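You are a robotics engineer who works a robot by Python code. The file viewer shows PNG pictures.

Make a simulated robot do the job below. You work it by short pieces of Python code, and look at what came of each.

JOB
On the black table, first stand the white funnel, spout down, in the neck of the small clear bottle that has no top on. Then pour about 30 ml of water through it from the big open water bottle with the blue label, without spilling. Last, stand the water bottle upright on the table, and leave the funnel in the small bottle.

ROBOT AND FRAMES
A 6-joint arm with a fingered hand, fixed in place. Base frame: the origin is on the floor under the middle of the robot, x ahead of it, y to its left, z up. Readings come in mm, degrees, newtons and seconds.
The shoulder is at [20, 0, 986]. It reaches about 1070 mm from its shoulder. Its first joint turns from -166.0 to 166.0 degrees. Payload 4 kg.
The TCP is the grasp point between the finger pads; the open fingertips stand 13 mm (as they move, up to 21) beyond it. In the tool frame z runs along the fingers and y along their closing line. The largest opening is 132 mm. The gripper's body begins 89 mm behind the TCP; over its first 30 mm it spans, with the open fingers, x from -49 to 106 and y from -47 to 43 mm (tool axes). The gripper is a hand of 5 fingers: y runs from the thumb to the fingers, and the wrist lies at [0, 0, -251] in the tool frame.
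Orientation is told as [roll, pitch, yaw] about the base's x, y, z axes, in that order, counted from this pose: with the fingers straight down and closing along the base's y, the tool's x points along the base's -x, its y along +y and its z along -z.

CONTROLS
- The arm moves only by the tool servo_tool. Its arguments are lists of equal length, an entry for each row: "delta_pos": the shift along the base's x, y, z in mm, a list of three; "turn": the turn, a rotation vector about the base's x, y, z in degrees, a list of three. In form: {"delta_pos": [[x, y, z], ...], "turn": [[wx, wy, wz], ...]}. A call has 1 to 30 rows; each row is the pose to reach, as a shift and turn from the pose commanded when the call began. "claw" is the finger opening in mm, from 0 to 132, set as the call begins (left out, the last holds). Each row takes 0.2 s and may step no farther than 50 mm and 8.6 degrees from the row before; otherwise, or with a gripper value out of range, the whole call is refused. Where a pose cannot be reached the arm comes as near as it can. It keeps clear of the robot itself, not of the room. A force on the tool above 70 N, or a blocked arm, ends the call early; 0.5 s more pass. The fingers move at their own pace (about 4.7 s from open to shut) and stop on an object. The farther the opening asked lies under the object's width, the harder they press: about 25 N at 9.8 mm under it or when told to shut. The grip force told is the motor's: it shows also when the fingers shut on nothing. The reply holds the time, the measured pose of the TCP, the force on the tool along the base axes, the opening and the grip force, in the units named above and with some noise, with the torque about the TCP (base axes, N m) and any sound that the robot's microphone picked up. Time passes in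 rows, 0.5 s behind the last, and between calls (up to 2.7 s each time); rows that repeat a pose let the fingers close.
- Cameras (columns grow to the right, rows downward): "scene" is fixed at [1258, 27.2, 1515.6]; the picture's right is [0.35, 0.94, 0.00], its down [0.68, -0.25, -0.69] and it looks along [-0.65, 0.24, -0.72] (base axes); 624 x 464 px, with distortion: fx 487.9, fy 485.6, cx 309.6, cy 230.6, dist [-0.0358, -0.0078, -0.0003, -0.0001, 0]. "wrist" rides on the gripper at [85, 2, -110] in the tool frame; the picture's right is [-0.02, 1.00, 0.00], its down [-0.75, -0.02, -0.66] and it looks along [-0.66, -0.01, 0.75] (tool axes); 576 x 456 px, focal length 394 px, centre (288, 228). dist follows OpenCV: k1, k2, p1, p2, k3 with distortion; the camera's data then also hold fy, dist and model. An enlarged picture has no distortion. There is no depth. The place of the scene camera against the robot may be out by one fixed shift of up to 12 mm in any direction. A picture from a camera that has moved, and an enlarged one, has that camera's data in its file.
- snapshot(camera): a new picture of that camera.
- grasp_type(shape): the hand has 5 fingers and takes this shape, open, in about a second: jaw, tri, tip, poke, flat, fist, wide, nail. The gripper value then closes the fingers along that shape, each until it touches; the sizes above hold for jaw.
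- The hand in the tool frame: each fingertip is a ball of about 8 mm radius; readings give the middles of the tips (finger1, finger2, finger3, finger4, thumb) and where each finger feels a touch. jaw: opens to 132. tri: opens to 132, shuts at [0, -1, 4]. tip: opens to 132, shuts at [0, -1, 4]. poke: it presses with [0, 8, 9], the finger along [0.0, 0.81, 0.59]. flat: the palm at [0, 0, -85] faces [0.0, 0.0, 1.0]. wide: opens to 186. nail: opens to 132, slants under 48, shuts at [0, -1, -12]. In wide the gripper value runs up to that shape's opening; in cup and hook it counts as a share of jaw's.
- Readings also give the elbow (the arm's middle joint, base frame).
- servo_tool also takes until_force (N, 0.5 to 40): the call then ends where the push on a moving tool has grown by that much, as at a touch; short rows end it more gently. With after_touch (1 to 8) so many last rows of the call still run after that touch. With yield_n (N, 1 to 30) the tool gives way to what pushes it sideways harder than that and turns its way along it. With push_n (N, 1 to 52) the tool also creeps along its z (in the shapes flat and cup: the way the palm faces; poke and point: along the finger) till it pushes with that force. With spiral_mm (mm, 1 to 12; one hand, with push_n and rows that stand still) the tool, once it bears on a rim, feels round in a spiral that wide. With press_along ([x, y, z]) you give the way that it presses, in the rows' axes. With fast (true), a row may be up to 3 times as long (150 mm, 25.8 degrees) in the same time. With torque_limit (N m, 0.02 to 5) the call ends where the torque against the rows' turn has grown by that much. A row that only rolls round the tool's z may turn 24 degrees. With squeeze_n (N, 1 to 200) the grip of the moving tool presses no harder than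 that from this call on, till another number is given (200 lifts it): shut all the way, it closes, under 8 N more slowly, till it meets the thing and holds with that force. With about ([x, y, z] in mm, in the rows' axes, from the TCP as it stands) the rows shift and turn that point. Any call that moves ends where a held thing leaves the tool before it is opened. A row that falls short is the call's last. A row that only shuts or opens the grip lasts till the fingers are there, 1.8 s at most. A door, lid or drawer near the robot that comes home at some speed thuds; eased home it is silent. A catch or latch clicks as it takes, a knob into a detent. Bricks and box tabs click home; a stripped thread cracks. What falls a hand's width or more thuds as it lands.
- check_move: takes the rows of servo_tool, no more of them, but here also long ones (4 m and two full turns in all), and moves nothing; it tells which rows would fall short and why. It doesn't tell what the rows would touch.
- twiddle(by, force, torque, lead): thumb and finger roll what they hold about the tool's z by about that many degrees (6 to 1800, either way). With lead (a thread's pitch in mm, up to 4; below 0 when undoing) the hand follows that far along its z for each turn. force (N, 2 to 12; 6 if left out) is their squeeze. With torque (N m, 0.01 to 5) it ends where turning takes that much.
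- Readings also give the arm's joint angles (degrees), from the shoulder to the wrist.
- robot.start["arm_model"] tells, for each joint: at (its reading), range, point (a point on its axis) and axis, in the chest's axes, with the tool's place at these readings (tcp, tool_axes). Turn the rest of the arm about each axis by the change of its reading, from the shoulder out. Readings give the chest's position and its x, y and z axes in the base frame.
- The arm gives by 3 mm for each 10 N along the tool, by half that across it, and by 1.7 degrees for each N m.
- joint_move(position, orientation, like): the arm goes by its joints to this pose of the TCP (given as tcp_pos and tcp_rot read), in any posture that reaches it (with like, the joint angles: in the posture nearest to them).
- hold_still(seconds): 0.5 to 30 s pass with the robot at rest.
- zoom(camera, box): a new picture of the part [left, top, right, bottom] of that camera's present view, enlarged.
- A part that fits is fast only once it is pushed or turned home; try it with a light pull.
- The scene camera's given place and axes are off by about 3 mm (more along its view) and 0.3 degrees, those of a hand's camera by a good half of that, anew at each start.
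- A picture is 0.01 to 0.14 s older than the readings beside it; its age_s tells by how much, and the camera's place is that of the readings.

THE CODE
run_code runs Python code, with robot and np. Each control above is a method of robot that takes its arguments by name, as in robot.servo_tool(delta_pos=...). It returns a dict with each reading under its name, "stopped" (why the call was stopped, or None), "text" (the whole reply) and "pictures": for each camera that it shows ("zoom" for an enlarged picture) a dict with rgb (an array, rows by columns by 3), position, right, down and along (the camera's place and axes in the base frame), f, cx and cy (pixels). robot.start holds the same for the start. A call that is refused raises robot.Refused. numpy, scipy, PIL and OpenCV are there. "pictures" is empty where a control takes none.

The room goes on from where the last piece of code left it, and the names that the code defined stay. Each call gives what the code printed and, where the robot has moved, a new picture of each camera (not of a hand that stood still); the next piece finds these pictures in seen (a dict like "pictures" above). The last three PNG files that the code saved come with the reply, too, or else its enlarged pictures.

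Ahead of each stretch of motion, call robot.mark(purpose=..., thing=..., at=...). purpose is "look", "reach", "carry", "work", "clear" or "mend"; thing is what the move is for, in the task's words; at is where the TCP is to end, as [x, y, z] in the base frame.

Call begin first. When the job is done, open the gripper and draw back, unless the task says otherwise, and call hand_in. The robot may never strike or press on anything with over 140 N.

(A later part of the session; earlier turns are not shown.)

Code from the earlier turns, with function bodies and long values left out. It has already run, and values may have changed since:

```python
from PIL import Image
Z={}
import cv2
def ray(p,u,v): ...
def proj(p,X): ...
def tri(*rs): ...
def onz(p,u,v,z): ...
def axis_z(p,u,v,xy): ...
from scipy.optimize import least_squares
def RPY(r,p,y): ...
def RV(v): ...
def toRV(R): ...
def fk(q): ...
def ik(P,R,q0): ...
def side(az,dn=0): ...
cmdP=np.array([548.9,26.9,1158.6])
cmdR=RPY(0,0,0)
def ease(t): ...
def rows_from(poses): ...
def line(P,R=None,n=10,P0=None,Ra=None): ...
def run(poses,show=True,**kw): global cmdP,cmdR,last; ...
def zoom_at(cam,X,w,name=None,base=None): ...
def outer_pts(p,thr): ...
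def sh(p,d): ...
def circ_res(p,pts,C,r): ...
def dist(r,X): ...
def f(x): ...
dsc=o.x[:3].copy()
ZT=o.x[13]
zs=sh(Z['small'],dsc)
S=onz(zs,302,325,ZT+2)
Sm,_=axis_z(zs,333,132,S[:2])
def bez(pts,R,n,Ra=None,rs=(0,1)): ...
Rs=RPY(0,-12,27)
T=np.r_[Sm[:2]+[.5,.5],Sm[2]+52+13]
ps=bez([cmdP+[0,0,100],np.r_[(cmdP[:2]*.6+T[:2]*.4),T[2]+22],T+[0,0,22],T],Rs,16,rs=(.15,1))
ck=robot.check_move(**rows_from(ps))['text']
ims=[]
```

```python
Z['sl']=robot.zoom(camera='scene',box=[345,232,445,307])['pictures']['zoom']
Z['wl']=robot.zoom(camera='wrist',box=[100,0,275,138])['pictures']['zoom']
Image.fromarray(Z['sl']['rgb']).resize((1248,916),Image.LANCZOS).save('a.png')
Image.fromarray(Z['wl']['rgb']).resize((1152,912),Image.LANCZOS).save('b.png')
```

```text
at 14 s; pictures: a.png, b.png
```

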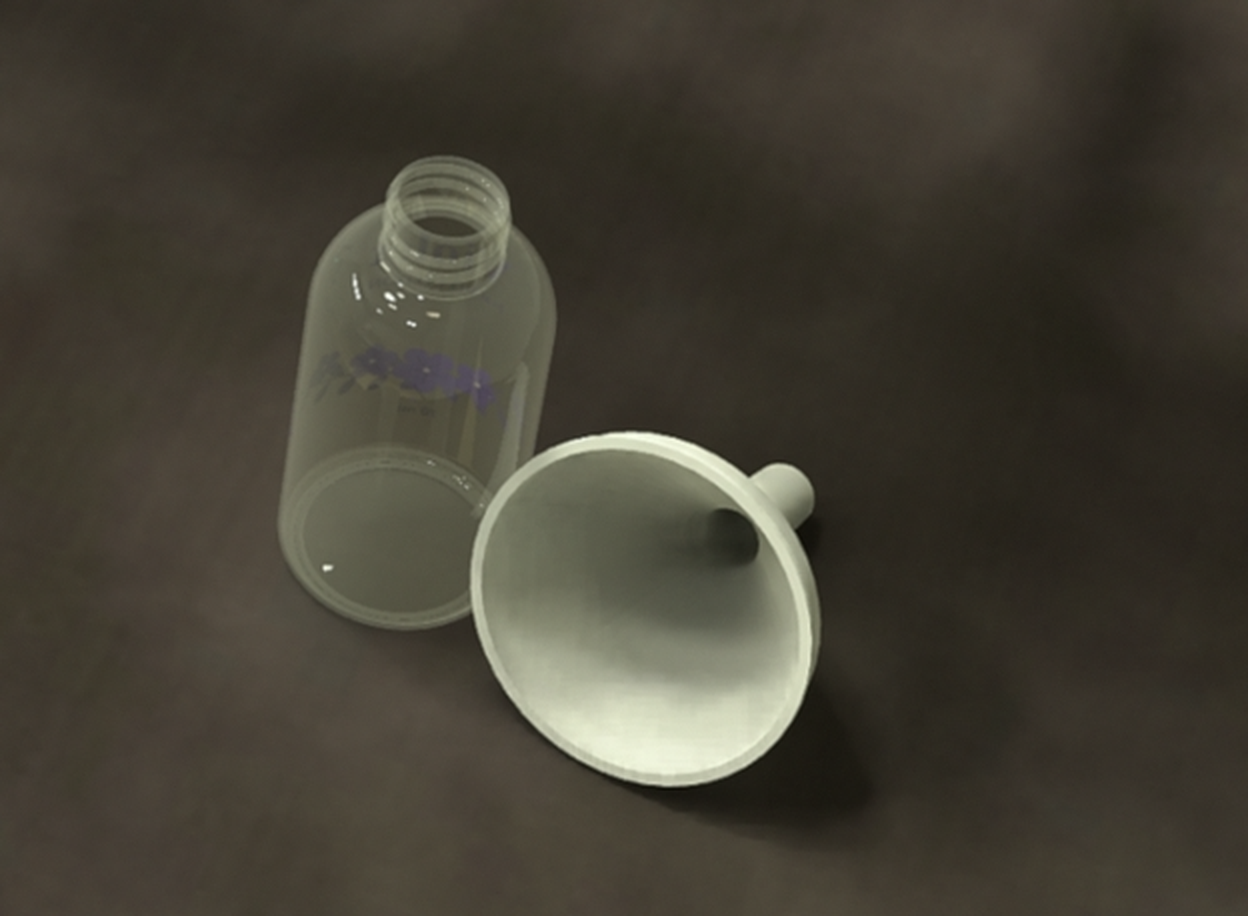

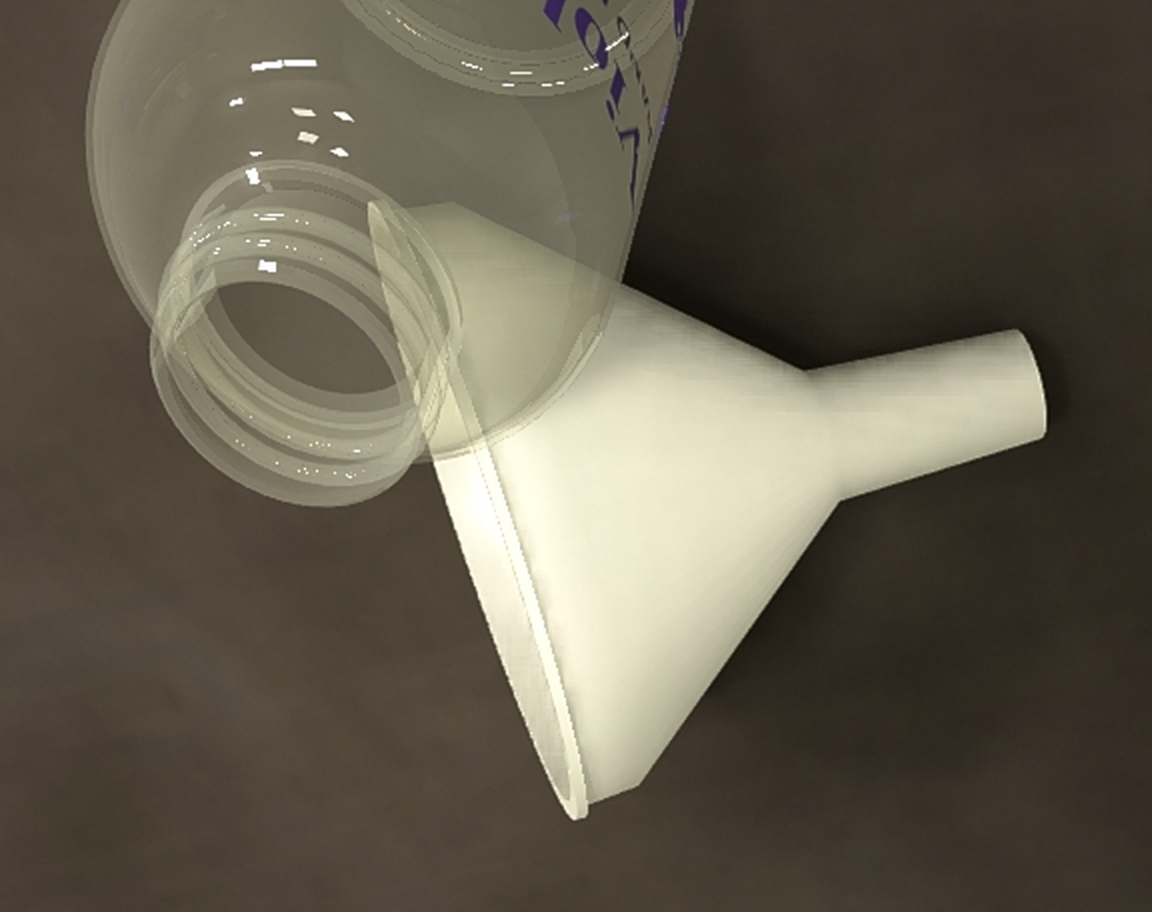

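```python
zs=sh(Z['sl'],dsc);zw=Z['wl']
def h(u,v): return ((u+.5)/2-.5,(v+.5)/2-.5)
print('small mouth',tri(ray(zs,*h(448,200)),ray(zw,*h(287,385))))
print('small base',onz(zs,*h(395,537),ZT+2))
Cr,e=tri(ray(zs,*h(641,612)),ray(zw,*h(480,522)));print('rim',Cr,e)
Tp,e=tri(ray(zs,*h(783,495)),ray(zw,*h(1028,385)));print('tip',Tp,e)
def basis(a):
    a=a/np.linalg.norm(a);u=np.cross(a,[0,0,1.]) if abs(a[2])<.9 else np.cross(a,[1,0,0.]);u/=np.linalg.norm(u);return u,np.cross(u,a)
def circle(C,a,r,n=120):
    u,v=basis(a);t=np.linspace(0,2*np.pi,n,endpoint=False);return C+r*(np.outer(np.cos(t),u)+np.outer(np.sin(t),v))
def cres(p,pts,C,a,r):
    c=proj(p,circle(C,a,r,360)).astype(np.float32)
    return np.array([cv2.pointPolygonTest(c,(float(u),float(v)),True) for u,v in pts])
srim=[h(*x) for x in [(471,580),(480,525),(520,468),(610,438),(700,459),(770,522),(806,600),(808,670),(770,742),(670,787),(570,757),(500,682)]]
wrim=[h(*x) for x in [(371,201),(578,820),(435,462),(483,610),(530,733),(485,455),(527,580),(565,720)]]
def ax(az,el): return np.array([np.cos(np.radians(az))*np.cos(np.radians(el)),np.sin(np.radians(az))*np.cos(np.radians(el)),np.sin(np.radians(el))])
def f(x):
    C=x[:3];a=ax(x[3],x[4]);T=C-a*x[5]
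    return np.r_[cres(zs,srim,C,a,28.5)/3,cres(zw,wrim,C,a,28.5)/5,dist(ray(zs,*h(783,495)),T),dist(ray(zw,*h(1028,385)),T)]
o=least_squares(f,np.r_[Cr,-60,24,57],diff_step=1e-4);print(o.x,o.fun)
FC=o.x[:3];FA=ax(*o.x[3:5]);print(FC,FA,FC-FA*o.x[5], 'lowest',circle(FC,FA,28.5)[:,2].min())
def prof(p,uv,C,a):
    o_,d=ray(p,*uv);n=np.cross(d,a);n/=np.linalg.norm(n)
    sol=np.linalg.solve(np.c_[d,-a,-n],C-o_);return sol[1:]
for uv in [(586,815),(588,803),(639,785),(840,500),(1043,436),(1016,330),(805,371),(452,202)]: print(uv,prof(zw,h(*uv),FC,FA))
```

```text
small mouth (array([747.88, 365.17, 840.69]), [array([0.1, 0.3, 0.1]), array([-0.1, -0.3, -0.1])])
small base [748.49 365.3  759.16]
rim [791.86 383.04 783.86] [array([0.2, 0.5, 0.1]), array([-0.2, -0.5, -0.1])]
tip [764.29 426.96 761.41] [array([0. , 0.1, 0.1]), array([-0. , -0.1, -0.1])]
[792.   382.77 784.37 -58.06  23.98  57.1 ] [ 0.38  0.26  0.21  0.34 -0.27 -0.16 -0.13 -0.04  0.42 -0.15 -0.15  0.29
 -0.71  0.1   0.07 -0.16 -0.21 -0.05 -0.08  0.17  0.16 -0.13 -0.17  0.01
  0.17  0.05]
[792.   382.77 784.37] [ 0.48 -0.78  0.41] [764.4  427.04 761.16] lowest 758.3256731149816
(586, 815) [ -0.65 -27.9 ]
(588, 803) [ -1.24 -26.86]
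(639, 785) [ -6.63 -26.56]
(840, 500) [-34.92  -5.74]
(1043, 436) [-57.19  -4.85]
(1016, 330) [-57.13   5.34]
(805, 371) [-35.04   6.47]
(452, 202) [-6.84 27.51]
at 14 s; pictures: none, as the robot has not moved
```

```python
w2=robot.snapshot(camera='wrist')['pictures']['wrist']
Pm=np.array(last['tcp_pos']);Rm=RPY(*last['tcp_rot'])
def tool_pt(p,u,v,x,Pm,Rm):
    o_,d=ray(p,u,v);o_=Rm.T@(o_-Pm);d=Rm.T@d;return o_+d*(x-o_[0])/d[0]
for n,uv,x in [('th dip',(199,208),10),('th pip',(98,276),12),('f dip',(368,167),21),('f pip',(448,234),22),('f3 dip',(351,230),-2.5)]:
    print(n,tool_pt(w2,*uv,x,Pm,Rm))
print(proj(w2,np.array(last['fingertips'])@Rm.T+Pm))
z=robot.zoom(camera='wrist',box=[120,110,440,330])
z=zoom_at('scene',Pm-dsc+[0,0,40],130)
```

```text
th dip [ 10.   -27.44 -13.25]
th pip [ 12.   -47.52 -42.94]
f dip [21.   24.48 -8.87]
f pip [ 22.    38.5  -40.31]
f3 dip [ -2.5   21.11 -10.63]
[[667.51 123.88]
 [348.11 168.47]
 [344.19 221.32]
 [555.56 294.12]
 [212.17 201.85]]
at 14 s; pictures: 038_zoom.png, 039_zoom.png
```

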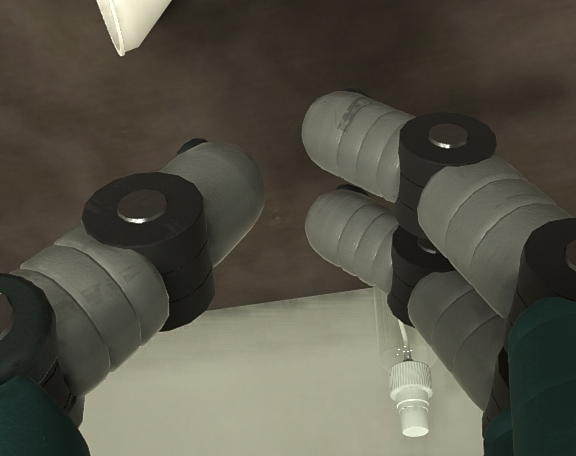

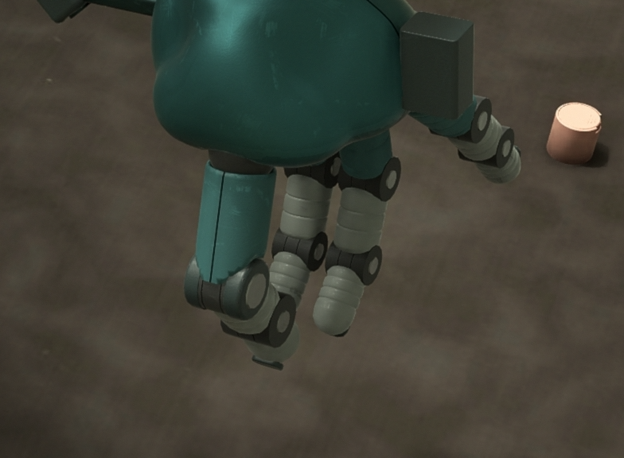

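```python
yaw=32.0;tg=ax(yaw+90,0);rad=ax(yaw,0)
Rg=RPY(0,-15,yaw)
G=np.r_[(FC+19.2*tg)[:2],FC[2]+17.6];print(G)
ps=bez([np.r_[G[:2]+3*rad[:2],905],np.r_[G[:2]+2*rad[:2],880],G+[.3,.3,-.3]],Rg,13,rs=(0,.5))
print(np.array([p for p,_ in ps]));ck=robot.check_move(**rows_from(ps))['text'];print(ck)
print([ik(p,R,last['joint angles'])[0][3].round() for p,R in ps])
assert 'every row is in reach' in ck
robot.mark(purpose='mend',thing='white funnel',at=G.tolist())
r=robot.grasp_type(shape='tip');print(r['text'])
```

```text
[781.83 399.05 801.97]
[[724.33 424.69 920.18]
 [730.28 422.3  918.53]
 [739.7  418.5  915.45]
 [751.7  413.63 910.23]
 [764.56 408.32 901.37]
 [774.87 403.9  887.28]
 [780.18 401.4  869.62]
 [782.07 400.28 851.63]
 [782.5  399.79 835.12]
 [782.44 399.56 821.14]
 [782.28 399.44 810.54]
 [782.17 399.37 803.92]
 [782.13 399.35 801.67]]
every row is in reach
fingertips at the last pose, as now bent (base frame): [[697.0, 467.0, 805.0], [770.0, 400.0, 793.0], [790.0, 412.0, 799.0], [754.0, 503.0, 823.0], [791.0, 386.0, 799.0]]
[np.float64(41.0), np.float64(40.0), np.float64(39.0), np.float64(36.0), np.float64(33.0), np.float64(31.0), np.float64(30.0), np.float64(32.0), np.float64(33.0), np.float64(34.0), np.float64(35.0), np.float64(36.0), np.float64(36.0)]
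clock: 14.5
tcp_pos: [722.3, 425.3, 920.7]
tcp_rot: [0.1, -12.1, 32.0]
wrist_force: [0.6, 0.9, 0.1]
torque: [0.0, 0.02, 0.02]
grip_width: 131.7
grasp_force: 0.1
shape: tip
fingertips: [[34.8, 102.0, -12.2], [12.7, 70.5, 7.2], [-11.7, 72.3, 6.5], [-35.7, 102.0, -12.2], [0.9, -68.2, 5.7]]
joint angles: [-31.1, 58.7, 0.0, 41.0, -0.8, 68.2, -90.1]
elbow: [371.0, 212.1, 1187.5]
chest position: [1.4, -0.8, 984.7]
chest axes: [[1.0, 0.0, 0.0], [0.0, 1.0, 0.0], [0.0, 0.0, 1.0]]
at 14 s; pictures: scene, wrist
```

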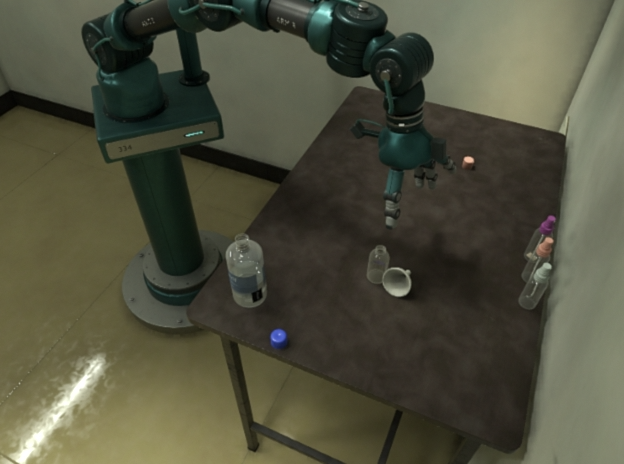

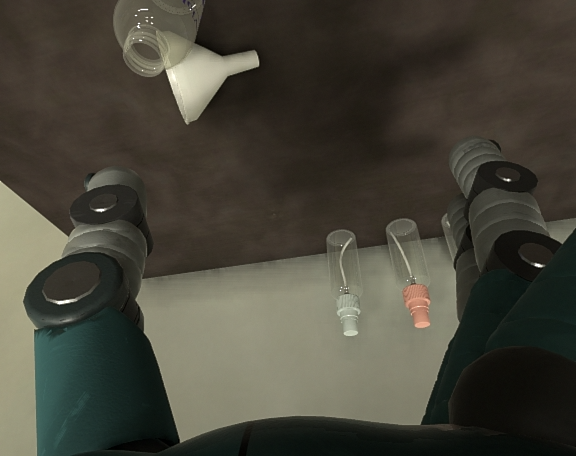

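```python
ps=bez([np.r_[G[:2]+3*rad[:2],910],np.r_[G[:2]+1*rad[:2],890],G+[.3,.3,28]],Rg,17,rs=(0,.6))
r=run(ps,claw=32,squeeze_n=12)
z=zoom_at('scene',G-dsc+[0,0,15],110)
```

```text
clock: 18.2
tcp_pos: [781.6, 402.1, 829.7]
tcp_rot: [-0.1, -15.0, 32.1]
wrist_force: [0.6, -0.5, 0.0]
torque: [0.0, 0.01, -0.01]
grip_width: 32.6
grasp_force: 0.2
shape: tip
fingertips: [[35.2, 99.4, -10.0], [11.4, 24.4, 4.4], [-11.8, 23.7, 5.7], [-35.1, 100.4, -10.4], [-0.2, -25.9, 2.3]]
joint angles: [-27.1, 68.9, 0.0, 33.7, -2.6, 62.4, -92.4]
elbow: [410.9, 199.1, 1111.2]
joints allow a turn about the tool's z of: [260.0, -80.0]
chest position: [1.4, -0.8, 984.7]
chest axes: [[1.0, 0.0, 0.0], [0.0, 1.0, 0.0], [0.0, 0.0, 1.0]]
cmd [782.13 399.35 829.97]
at 18 s; pictures: scene, wrist, 044_zoom.png
```

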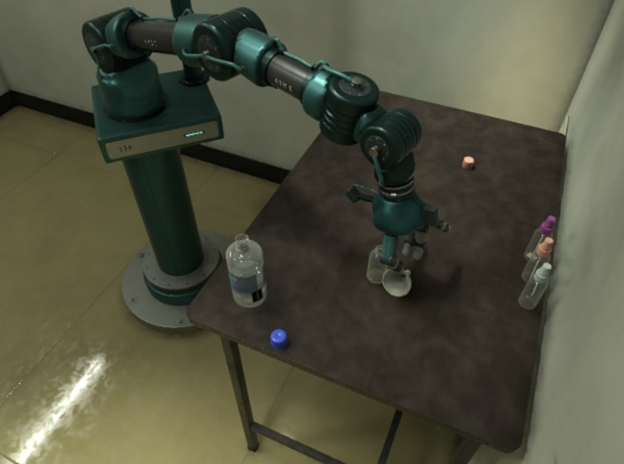

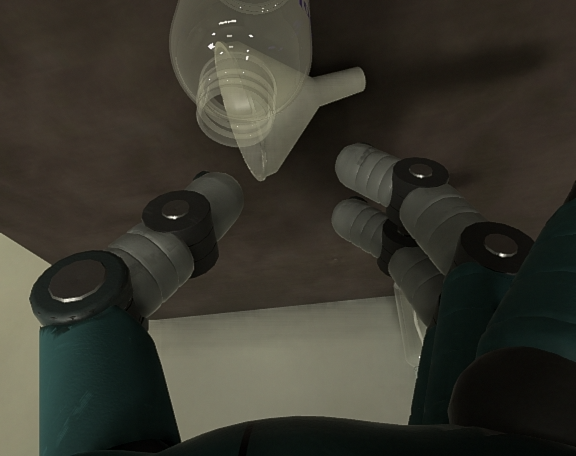

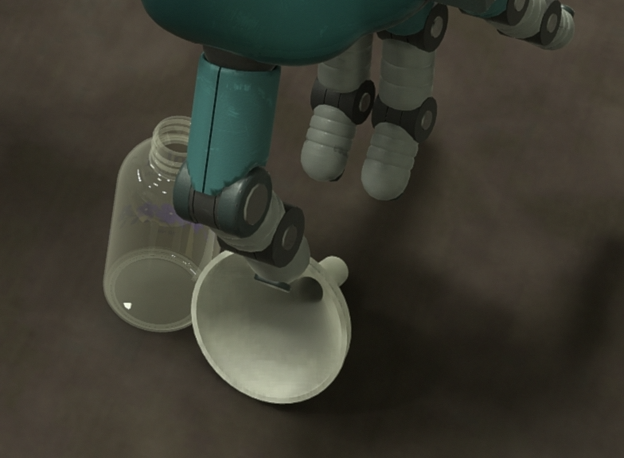

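```python
r=run(line(G-3.5*tg+[0,0,0],Rg,6))
z=zoom_at('scene',G-dsc+[0,0,0],110)
```

```text
clock: 19.7
tcp_pos: [782.7, 396.8, 804.1]
tcp_rot: [-0.1, -15.0, 32.1]
wrist_force: [-0.3, -0.3, -0.5]
torque: [0.02, 0.01, -0.01]
grip_width: 32.6
grasp_force: 0.1
shape: tip
fingertips: [[35.2, 99.4, -10.0], [11.4, 24.4, 4.4], [-11.8, 23.7, 5.7], [-35.1, 100.4, -10.4], [-0.2, -25.9, 2.3]]
joint angles: [-26.9, 69.7, 0.0, 36.3, -2.5, 59.0, -92.8]
elbow: [415.6, 200.3, 1102.1]
joints allow a turn about the tool's z of: [260.0, -80.0]
chest position: [1.4, -0.8, 984.7]
chest axes: [[1.0, 0.0, 0.0], [0.0, 1.0, 0.0], [0.0, 0.0, 1.0]]
cmd [783.68 396.08 801.97]
at 20 s; pictures: scene, wrist, 047_zoom.png
```

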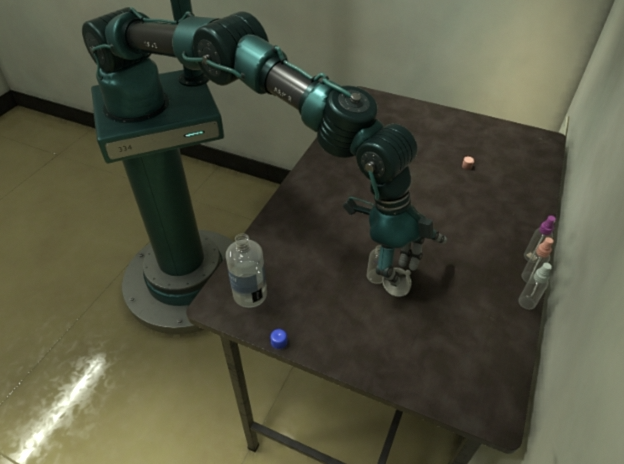

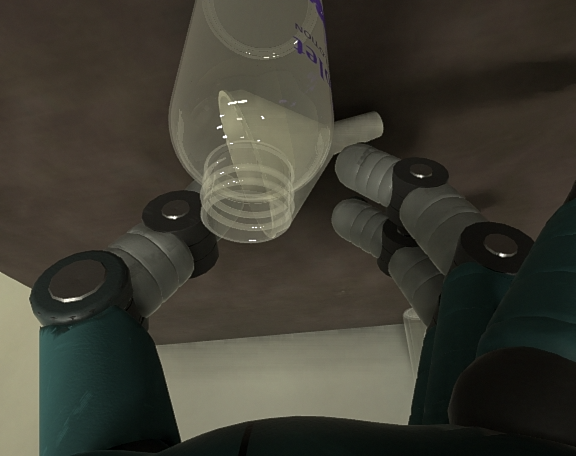

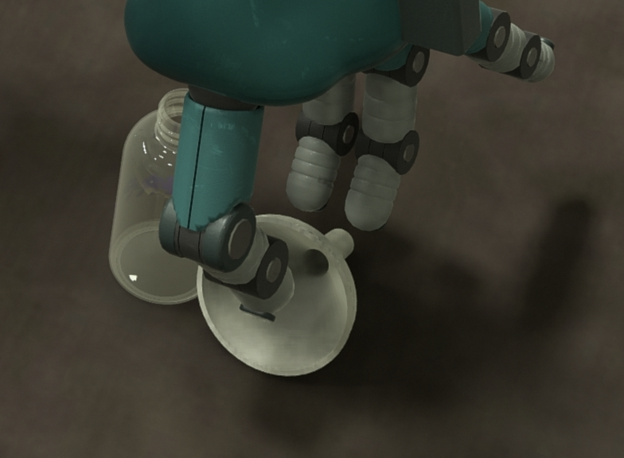

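```python
P=cmdP+[0,0,-2]
r=run(line(P,Rg,3)+[(P,Rg)]*5,claw=0,squeeze_n=7.5)
z=zoom_at('scene',G-dsc+[0,0,0],110)
z=robot.zoom(camera='wrist',box=[140,60,440,300])
```

```text
clock: 23.1
tcp_pos: [782.5, 397.0, 800.2]
tcp_rot: [0.0, -15.1, 32.1]
wrist_force: [-1.1, -0.9, 3.8]
mean force: [-0.42, -0.97, 3.62]
torque: [0.03, 0.03, 0.04]
grip_width: 0.9
grasp_force: 7.7
shape: tip
fingertips: [[35.4, 81.5, 2.8], [12.0, 3.9, 3.9], [-12.0, 7.4, 4.2], [-34.4, 77.1, 3.7], [-0.2, -9.1, 1.6]]
touch: [-, [9.2, -2.2, 5.0], [-9.1, 1.0, 4.5], -, [0.5, -0.6, -0.6]]
joint angles: [-26.8, 69.9, 0.0, 36.1, -2.5, 59.0, -92.8]
elbow: [413.0, 199.6, 1104.5]
joints allow a turn about the tool's z of: [260.0, -80.0]
chest position: [1.3, -0.8, 984.7]
chest axes: [[1.0, 0.0, 0.0001], [0.0, 1.0, 0.0], [-0.0001, 0.0, 1.0]]
cmd [783.68 396.08 799.97]
at 23 s; pictures: scene, wrist, 050_zoom.png, 051_zoom.png
```

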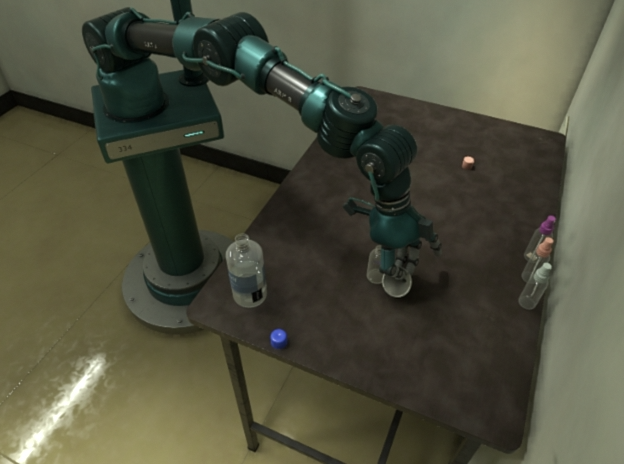

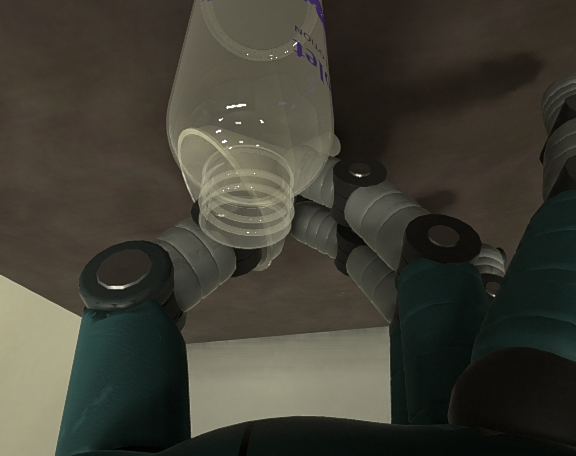

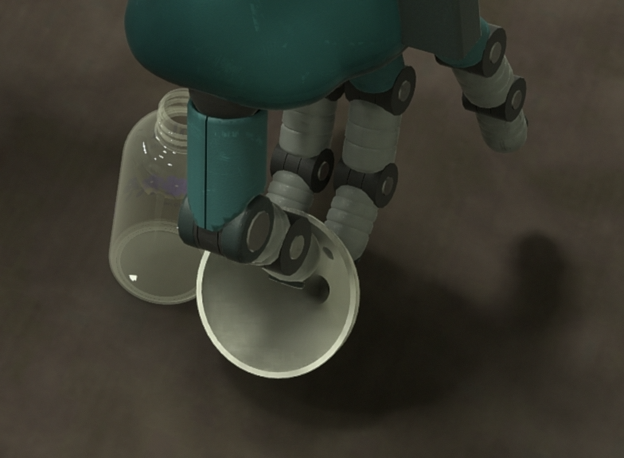

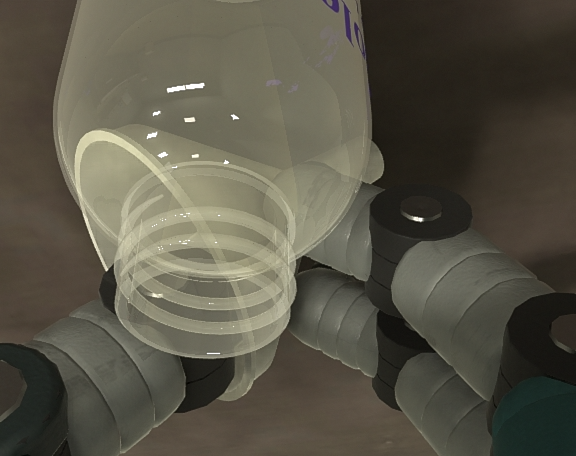

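```python
P=cmdP+[0,0,45]+7*rad
robot.mark(purpose='mend',thing='white funnel',at=P.tolist())
r=run(bez([cmdP+[0,0,15]+7*rad,P],Rg,9))
Z['s5']=zoom_at('scene',P-dsc+[0,0,-10],110)
Z['w5']=robot.zoom(camera='wrist',box=[110,40,410,280])['pictures']['zoom']
```

```text
clock: 25.4
tcp_pos: [789.2, 400.4, 845.5]
tcp_rot: [-0.1, -15.0, 32.1]
wrist_force: [0.1, -0.3, -1.0]
torque: [0.01, -0.03, -0.02]
grip_width: 0.8
grasp_force: 7.1
shape: tip
fingertips: [[34.9, 79.3, 2.9], [12.0, 3.9, 3.9], [-12.0, 7.4, 4.2], [-34.4, 77.1, 3.7], [0.2, -7.7, 2.5]]
touch: [-, [8.9, -2.1, 2.6], [-8.7, -0.1, 4.4], -, [0.4, -0.3, 1.6]]
joint angles: [-26.8, 70.9, 0.0, 26.8, -3.3, 67.3, -92.0]
elbow: [414.6, 200.7, 1098.3]
joints allow a turn about the tool's z of: [260.0, -80.0]
chest position: [1.4, -0.8, 984.7]
chest axes: [[1.0, 0.0, 0.0], [0.0, 1.0, 0.0], [0.0, 0.0, 1.0]]
cmd [789.62 399.79 844.97]
at 25 s; pictures: scene, wrist, 054_zoom.png, 055_zoom.png
```

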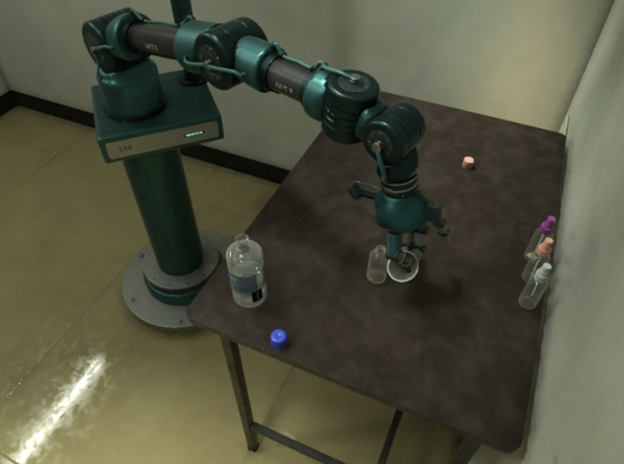

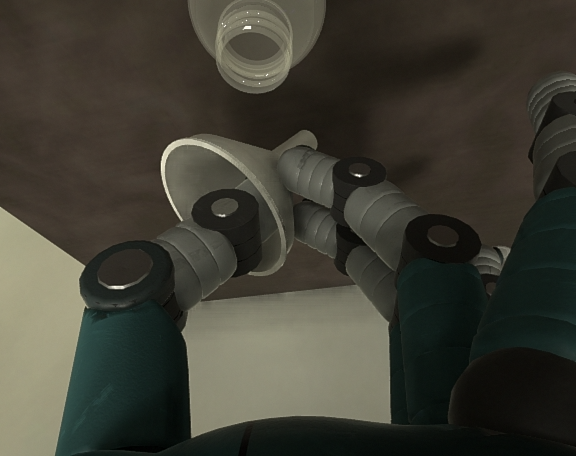

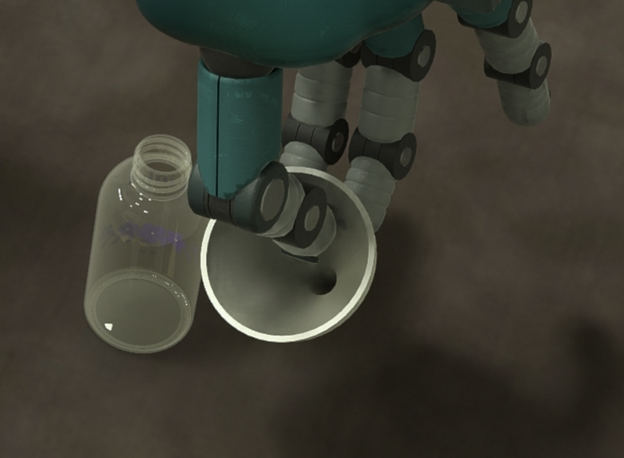

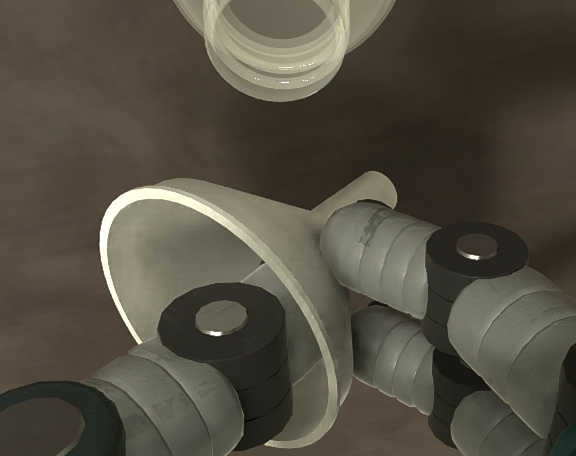

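```python
def fit_funnel(views,x0,tips=(),L=57.1):
    def un(x):
        a=np.array([x[3],x[4],1.]);return x[:3],a/np.linalg.norm(a)
    def f(x):
        C,a=un(x);e=[]
        for p,pts in views: e.append(cres(p,pts,C,a,28.5)*((C-p['position'])@p['along'])/p['f'])
        for p,uv,l in tips: e.append(dist(ray(p,*uv),C-a*l))
        return np.concatenate(e)
    def jac(x):
        st=[.05,.05,.05,.002,.002];return np.array([(f(x+np.eye(5)[i]*st[i])-f(x-np.eye(5)[i]*st[i]))/(2*st[i]) for i in range(5)]).T
    o=least_squares(f,x0,jac=jac);print('rms',np.sqrt(np.mean(o.fun**2)),np.abs(o.fun).max());return un(o.x)
def overlay(p,curves,k=2):
    im=cv2.resize(p['rgb'],None,fx=k,fy=k,interpolation=cv2.INTER_CUBIC).copy()
    for c in curves:
        for u,v in (proj(p,c)+.5)*k-.5: cv2.circle(im,(int(round(u)),int(round(v))),1,(255,0,0),-1)
    return im
def fun_curves(C,a): return [circle(C,a,28.5,60),circle(C-35*a,a,6.1,20),circle(C-57.1*a,a,5.1,20)]
zs=sh(Z['s5'],dsc);zw=Z['w5']
C,a=fit_funnel([(zs,[(201,260),(208,228),(212,302),(240,331),(280,342),(320,331),(354,297),(368,252),(357,207),(330,176)]),(zw,[(100,245),(110,203),(145,186),(200,194),(260,236),(305,297),(332,362),(337,410),(322,440),(292,448),(112,299),(137,342)])],np.r_[805,378,835,.4,-.6],[(zw,(377,188),57.1),(zs,(321,280),35)])
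Pm=np.array(last['tcp_pos']);Rm=RPY(*last['tcp_rot'])
Ct=Rm.T@(C-Pm);at=Rm.T@a;print(C,a,Ct,at,'tip',C-57.1*a,Ct-57.1*at,np.degrees(np.arccos(-at[2])))
Image.fromarray(overlay(zs,fun_curves(C,a))).save('a.png');Image.fromarray(overlay(zw,fun_curves(C,a))).save('b.png')
print('small',tri(ray(zs,163,155),ray(seen['wrist'],254,60)))
v=np.cross(a,[0,0,1]);Rup=RV(v/np.linalg.norm(v)*np.degrees(np.arccos(a[2])))@Rm
Sm=np.array([748,365,840.7])
for dy in range(0,100,10):
    R=RV([0,0,dy])@Rup
    out=[ik(Sm+[0,0,hh]-R@Ct,R,last['joint angles']) for hh in (32,75)]
    print(dy,R[:,2],out[0][0],round(out[0][1],1),out[1][0],round(out[1][1],1),'cam',Sm+[0,0,32]-R@Ct+R@[106,0,-100],'spare',Sm+[0,0,32]-R@Ct+R@[35,100,-5])
```

```text
rms 0.6843997748940003 1.78480076655789
[802.93 380.55 846.65] [ 0.14 -0.59  0.8 ] [ -1.34 -24.12  -0.79] [-0.02 -0.57 -0.82] tip [795.21 414.   801.02] [-0.39  8.41 46.13] 34.74103768020801
small (array([748.06, 366.18, 840.55]), [array([-0.1, -0.4, -0.1]), array([0.1, 0.4, 0.1])])
0 [ 0.35 -0.45 -0.82] [ -43.82   72.39    0.     29.59   69.88   52.98 -150.73] 33.2 [ -43.92   69.04    0.     30.34   71.73   53.31 -153.61] 39.8 cam [615.45 360.48 938.7 ] spare [656.94 427.04 804.86]
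10 [ 0.43 -0.38 -0.82] [ -43.74   72.53    0.     28.66   67.96   52.34 -157.96] 9.0 [ -43.8    69.07    0.     29.5    69.69   52.86 -160.76] 15.6 cam [618.24 337.54 938.7 ] spare [647.55 410.29 804.86]
20 [ 0.49 -0.3  -0.82] [ -42.25   62.33    0.     51.45   48.92   43.45 -146.1 ] 0.0 [ -42.6    61.31    0.     46.46   53.95   47.31 -152.69] 0.0 cam [624.99 315.42 938.7 ] spare [641.22 392.16 804.86]
30 [ 0.53 -0.21 -0.82] [ -40.46   56.39    0.     64.23   37.8    34.82 -145.13] 0.0 [ -40.68   54.18    0.     61.63   40.19   38.62 -148.8 ] 0.0 cam [635.46 294.81 938.7 ] spare [638.12 373.2  804.86]
40 [ 0.56 -0.11 -0.82] [ -38.33   52.45    0.     72.49   29.45   27.6  -148.73] 0.0 [ -38.48   49.85    0.     70.48   30.85   31.63 -151.32] 0.0 cam [649.36 276.34 938.7 ] spare [638.37 354.   804.86]
50 [ 0.57 -0.02 -0.82] [ -35.76   49.61    0.     78.32   21.81   21.69 -154.71] 0.0 [ -35.85   46.79    0.     76.55   22.63   25.96 -156.55] 0.0 cam [666.26 260.56 938.7 ] spare [641.94 335.13 804.86]
60 [ 0.56  0.08 -0.82] [ -32.75   47.66    0.     82.24   14.21   17.3  -162.3 ] 0.0 [ -32.81   44.71    0.     80.58   14.65   21.77 -163.48] 0.0 cam [685.63 247.95 938.7 ] spare [648.74 317.16 804.86]
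70 [ 0.54  0.18 -0.82] [ -29.42   46.56    0.     84.42    6.43   14.69 -170.94] 0.0 [ -19.06   75.12    0.      2.    -62.74   82.64 -116.31] 106.5 cam [706.91 238.9  938.7 ] spare [658.56 300.66 804.86]
80 [ 0.5   0.27 -0.82] [ -17.38   79.3     0.      2.    -58.05   75.51 -133.16] 106.5 [ -17.39   75.86    0.      2.    -63.73   77.52 -126.81] 95.9 cam [729.43 233.68 938.7 ] spare [671.09 286.1  804.86]
90 [ 0.45  0.35 -0.82] [ -15.47   79.95    0.      2.    -63.44   71.01 -139.5 ] 92.8 [ -15.54   76.56    0.      2.    -67.69   72.65 -134.35] 82.8 cam [752.52 232.45 938.7 ] spare [685.96 273.94 804.86]
at 25 s; pictures: a.png, b.png
```

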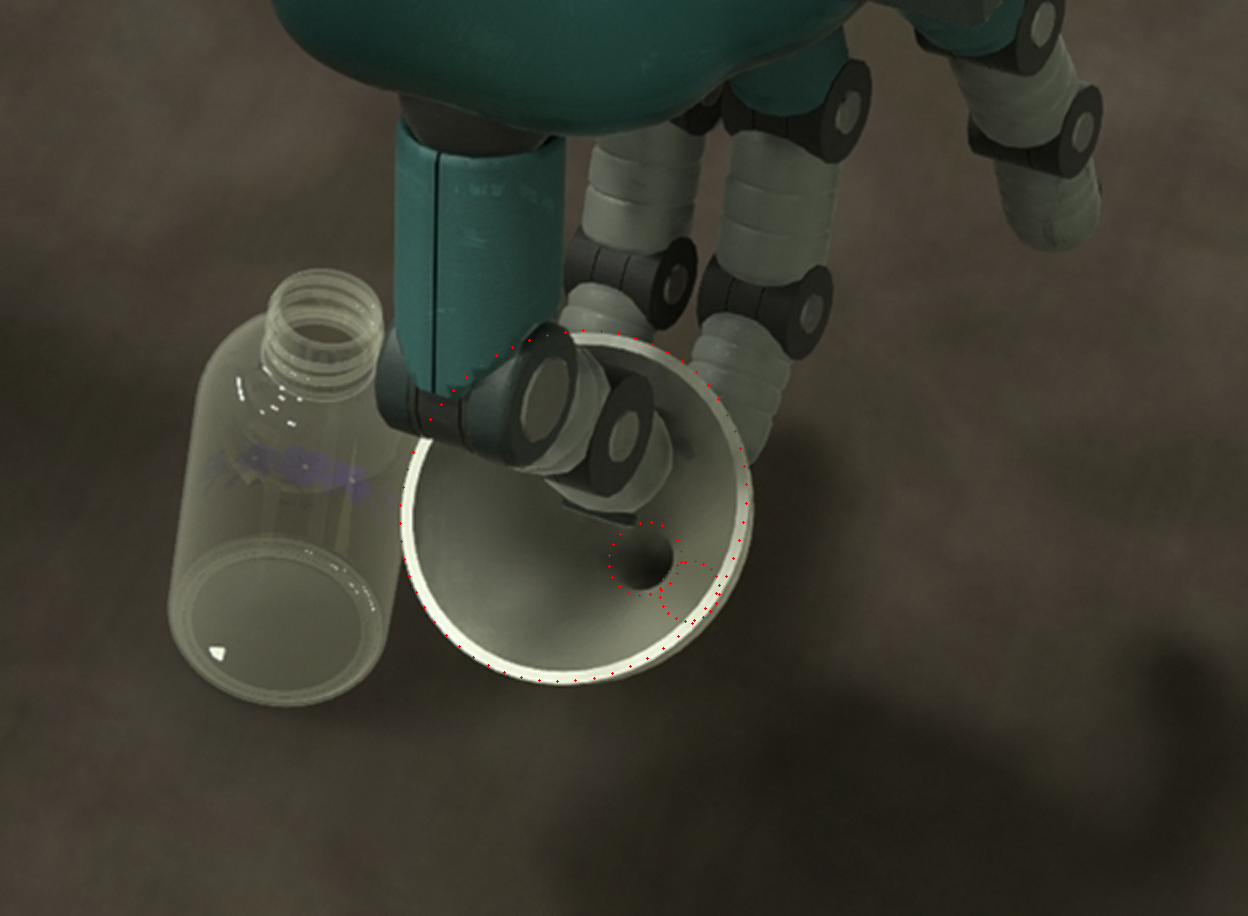

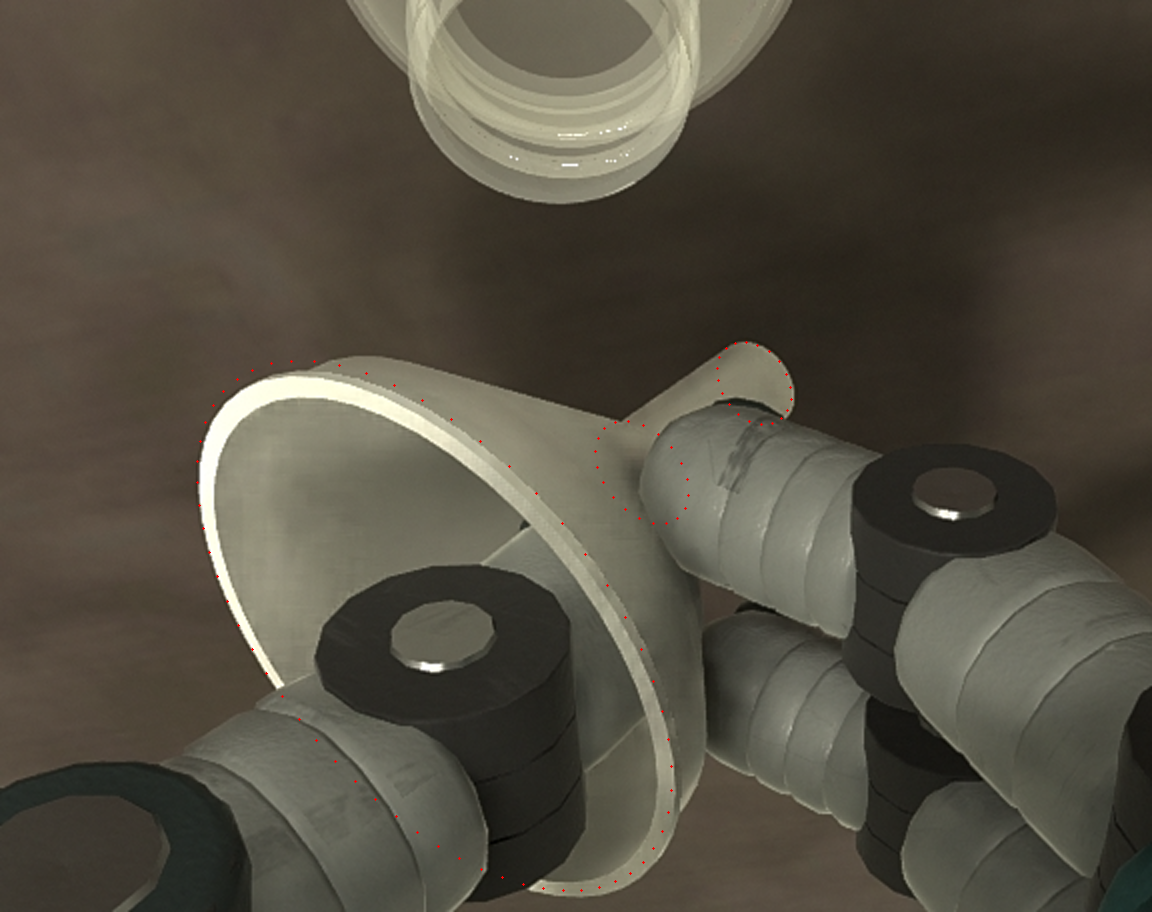

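```python
R1=RV([0,0,40])@Rup;Tt=Ct-57.1*at
Sm=np.array([748,365.3,840.7])
T=Sm+[0,0,12]-R1@Tt
ps=bez([cmdP+[-3,-2,55],T+[25,15,18],T],R1,18)
for p,R in ps:
    pts=np.r_[circle(p+R@Ct,R@at,28.5),circle(p+R@(Ct-7*at),R@at,27),circle(p+R@(Ct-20*at),R@at,17),circle(p+R@Tt,R@at,5)]
    d=np.hypot(np.maximum(np.linalg.norm(pts[:,:2]-Sm[:2],axis=1)-10,0),np.maximum(pts[:,2]-Sm[2],0)).min()
    print(p,round(d,1),ik(p,R,last['joint angles'])[0].round())
ck=robot.check_move(**rows_from(ps))['text'];print(ck)
assert 'every row is in reach' in ck
robot.mark(purpose='carry',thing='white funnel',at=T.tolist())
r=run(ps)
Z['s6']=zoom_at('scene',Sm-dsc+[0,0,35],100)
Z['w6']=robot.zoom(camera='wrist',box=[140,60,420,282])['pictures']['zoom']
Z['w6b']=robot.zoom(camera='wrist',box=[260,80,380,175])['pictures']['zoom']
```

```text
[789.57 399.76 845.77] 19.5 [-27.  71.   0.  27.  -3.  67. -93.]
[789.41 399.66 848.17] 20.4 [-27.  71.   0.  27.  -1.  67. -95.]
[789.04 399.45 852.06] 21.6 [-28.  70.   0.  27.   2.  67. -99.]
[788.35 399.09 857.33] 23.7 [ -29.   69.    0.   28.    6.   67. -104.]
[787.15 398.48 863.75] 27.4 [ -30.   69.    0.   29.   10.   66. -110.]
[785.22 397.54 871.03] 32.7 [ -31.   68.    0.   31.   15.   65. -117.]
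[782.29 396.13 878.78] 36.4 [ -32.   66.    0.   33.   19.   63. -123.]
[778.11 394.15 886.45] 37.9 [ -33.   64.    0.   37.   23.   60. -129.]
[772.57 391.5  893.33] 32.5 [ -34.   62.    0.   41.   25.   57. -134.]
[765.79 388.21 898.65] 27.4 [ -35.   59.    0.   46.   27.   53. -138.]
[758.31 384.51 901.85] 22.9 [ -36.   57.    0.   52.   28.   49. -141.]
[750.89 380.73 902.9 ] 19.4 [ -36.   55.    0.   57.   29.   45. -143.]
[744.2  377.21 902.28] 17.3 [ -37.   53.    0.   61.   29.   41. -146.]
[738.62 374.16 900.68] 16.0 [ -38.   52.    0.   65.   30.   37. -148.]
[734.3  371.73 898.75] 14.6 [ -38.   51.    0.   67.   30.   35. -149.]
[731.26 369.97 897.  ] 13.3 [ -38.   51.    0.   69.   30.   33. -150.]
[729.47 368.91 895.81] 12.3 [ -38.   50.    0.   70.   31.   32. -151.]
[728.87 368.55 895.39] 12.0 [ -38.   50.    0.   71.   31.   31. -151.]
every row is in reach
fingertips at the last pose, as now bent (base frame): [[659.0, 350.0, 847.0], [725.0, 358.0, 890.0], [728.0, 382.0, 889.0], [677.0, 418.0, 849.0], [736.0, 367.0, 899.0]]
clock: 29.1
tcp_pos: [728.1, 368.1, 897.0]
tcp_rot: [-34.5, -1.1, 76.9]
wrist_force: [0.0, 0.0, 0.5]
torque: [-0.02, 0.0, 0.01]
grip_width: 0.7
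grasp_force: 8.0
shape: tip
fingertips: [[34.9, 79.3, 2.9], [12.0, 3.9, 3.9], [-12.0, 7.4, 4.2], [-34.4, 77.1, 3.7], [0.2, -7.7, 2.5]]
touch: [-, [8.8, -2.1, 2.9], [-9.0, 0.1, 2.8], -, [1.1, 0.2, 2.5]]
joint angles: [-38.5, 50.3, 0.0, 70.5, 30.6, 31.5, -150.8]
elbow: [314.2, 232.6, 1247.4]
joints allow a turn about the tool's z of: [320.0, -20.0]
chest position: [1.4, -0.8, 984.7]
chest axes: [[1.0, 0.0, 0.0], [0.0, 1.0, 0.0], [0.0, 0.0, 1.0]]
cmd [728.87 368.55 895.39]
at 29 s; pictures: scene, wrist, 059_zoom.png, 060_zoom.png, 061_zoom.png
```

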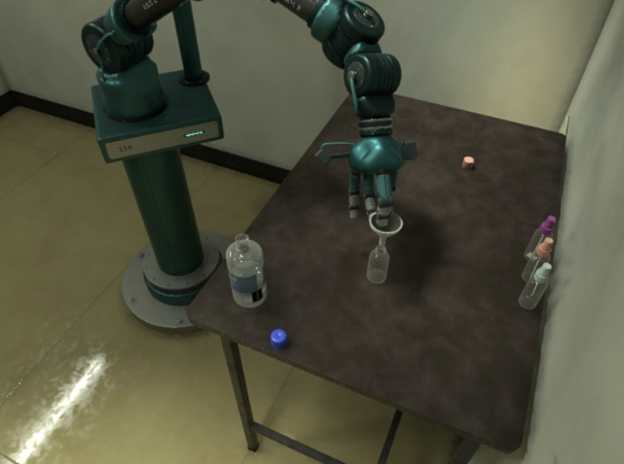

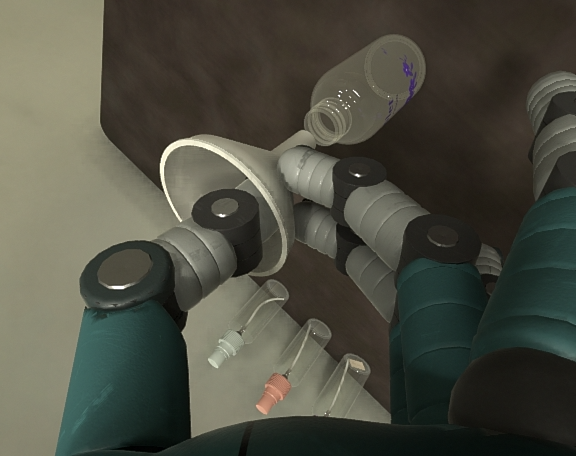

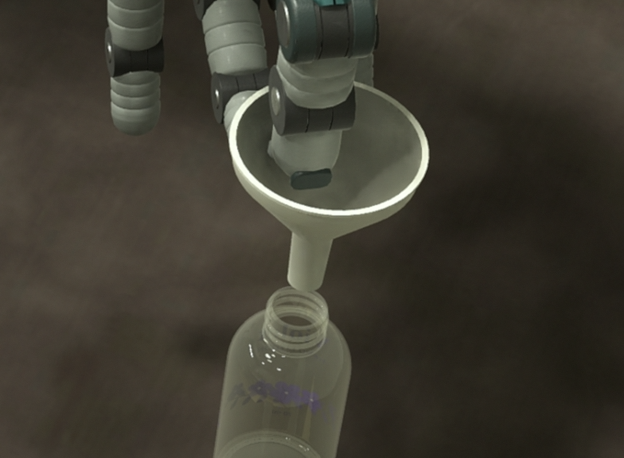

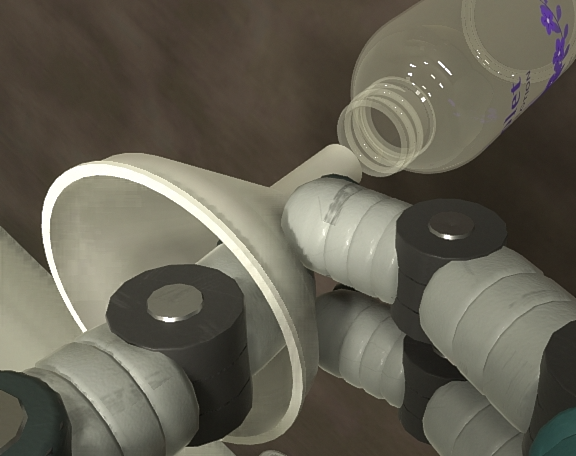

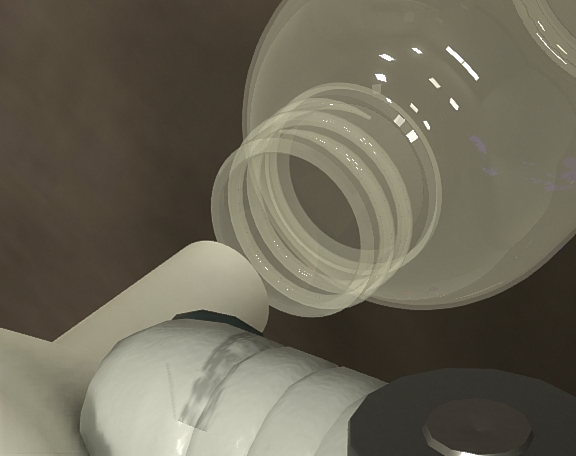

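```python
zs=sh(Z['s6'],dsc);zw=Z['w6b']
tp=tri(ray(zs,304,279),ray(zw,224,289));mo=tri(ray(zs,297,309),ray(zw,295,227));print(tp,mo,tp[0]-mo[0])
C,a=fit_funnel([(zs,[(229,140),(240,109),(245,178),(290,208),(340,216),(395,202),(429,156),(410,112),(380,92)])],np.r_[748,365,910,0,0],[(zw,(224,289),57.1),(zs,(304,279),57.1),(Z['w6'],(172,296),0)]);print(C,a,C-57.1*a)
up=np.array([0,0,1.])
cv=[circle(tp[0],a,5.1,30),circle(mo[0],up,9.3,40),circle(mo[0],up,7.8,40),circle(np.r_[tp[0][:2],mo[0][2]],up,5.1,30)]
Image.fromarray(overlay(zs,cv,4)[900:1500,900:1500]).save('a.png');Image.fromarray(overlay(zw,cv)).save('b.png')
```

```text
(array([747.84, 366.54, 853.25]), [array([-0.,  0.,  0.]), array([ 0., -0., -0.])]) (array([747.96, 365.92, 840.23]), [array([-0. , -0.2, -0.1]), array([0. , 0.2, 0.1])]) [-0.12  0.62 13.03]
rms 0.6677376631643351 1.932923846656556
[747.37 367.41 909.57] [-0.01  0.01  1.  ] [748.01 366.87 852.48]
at 29 s; pictures: a.png, b.png
```

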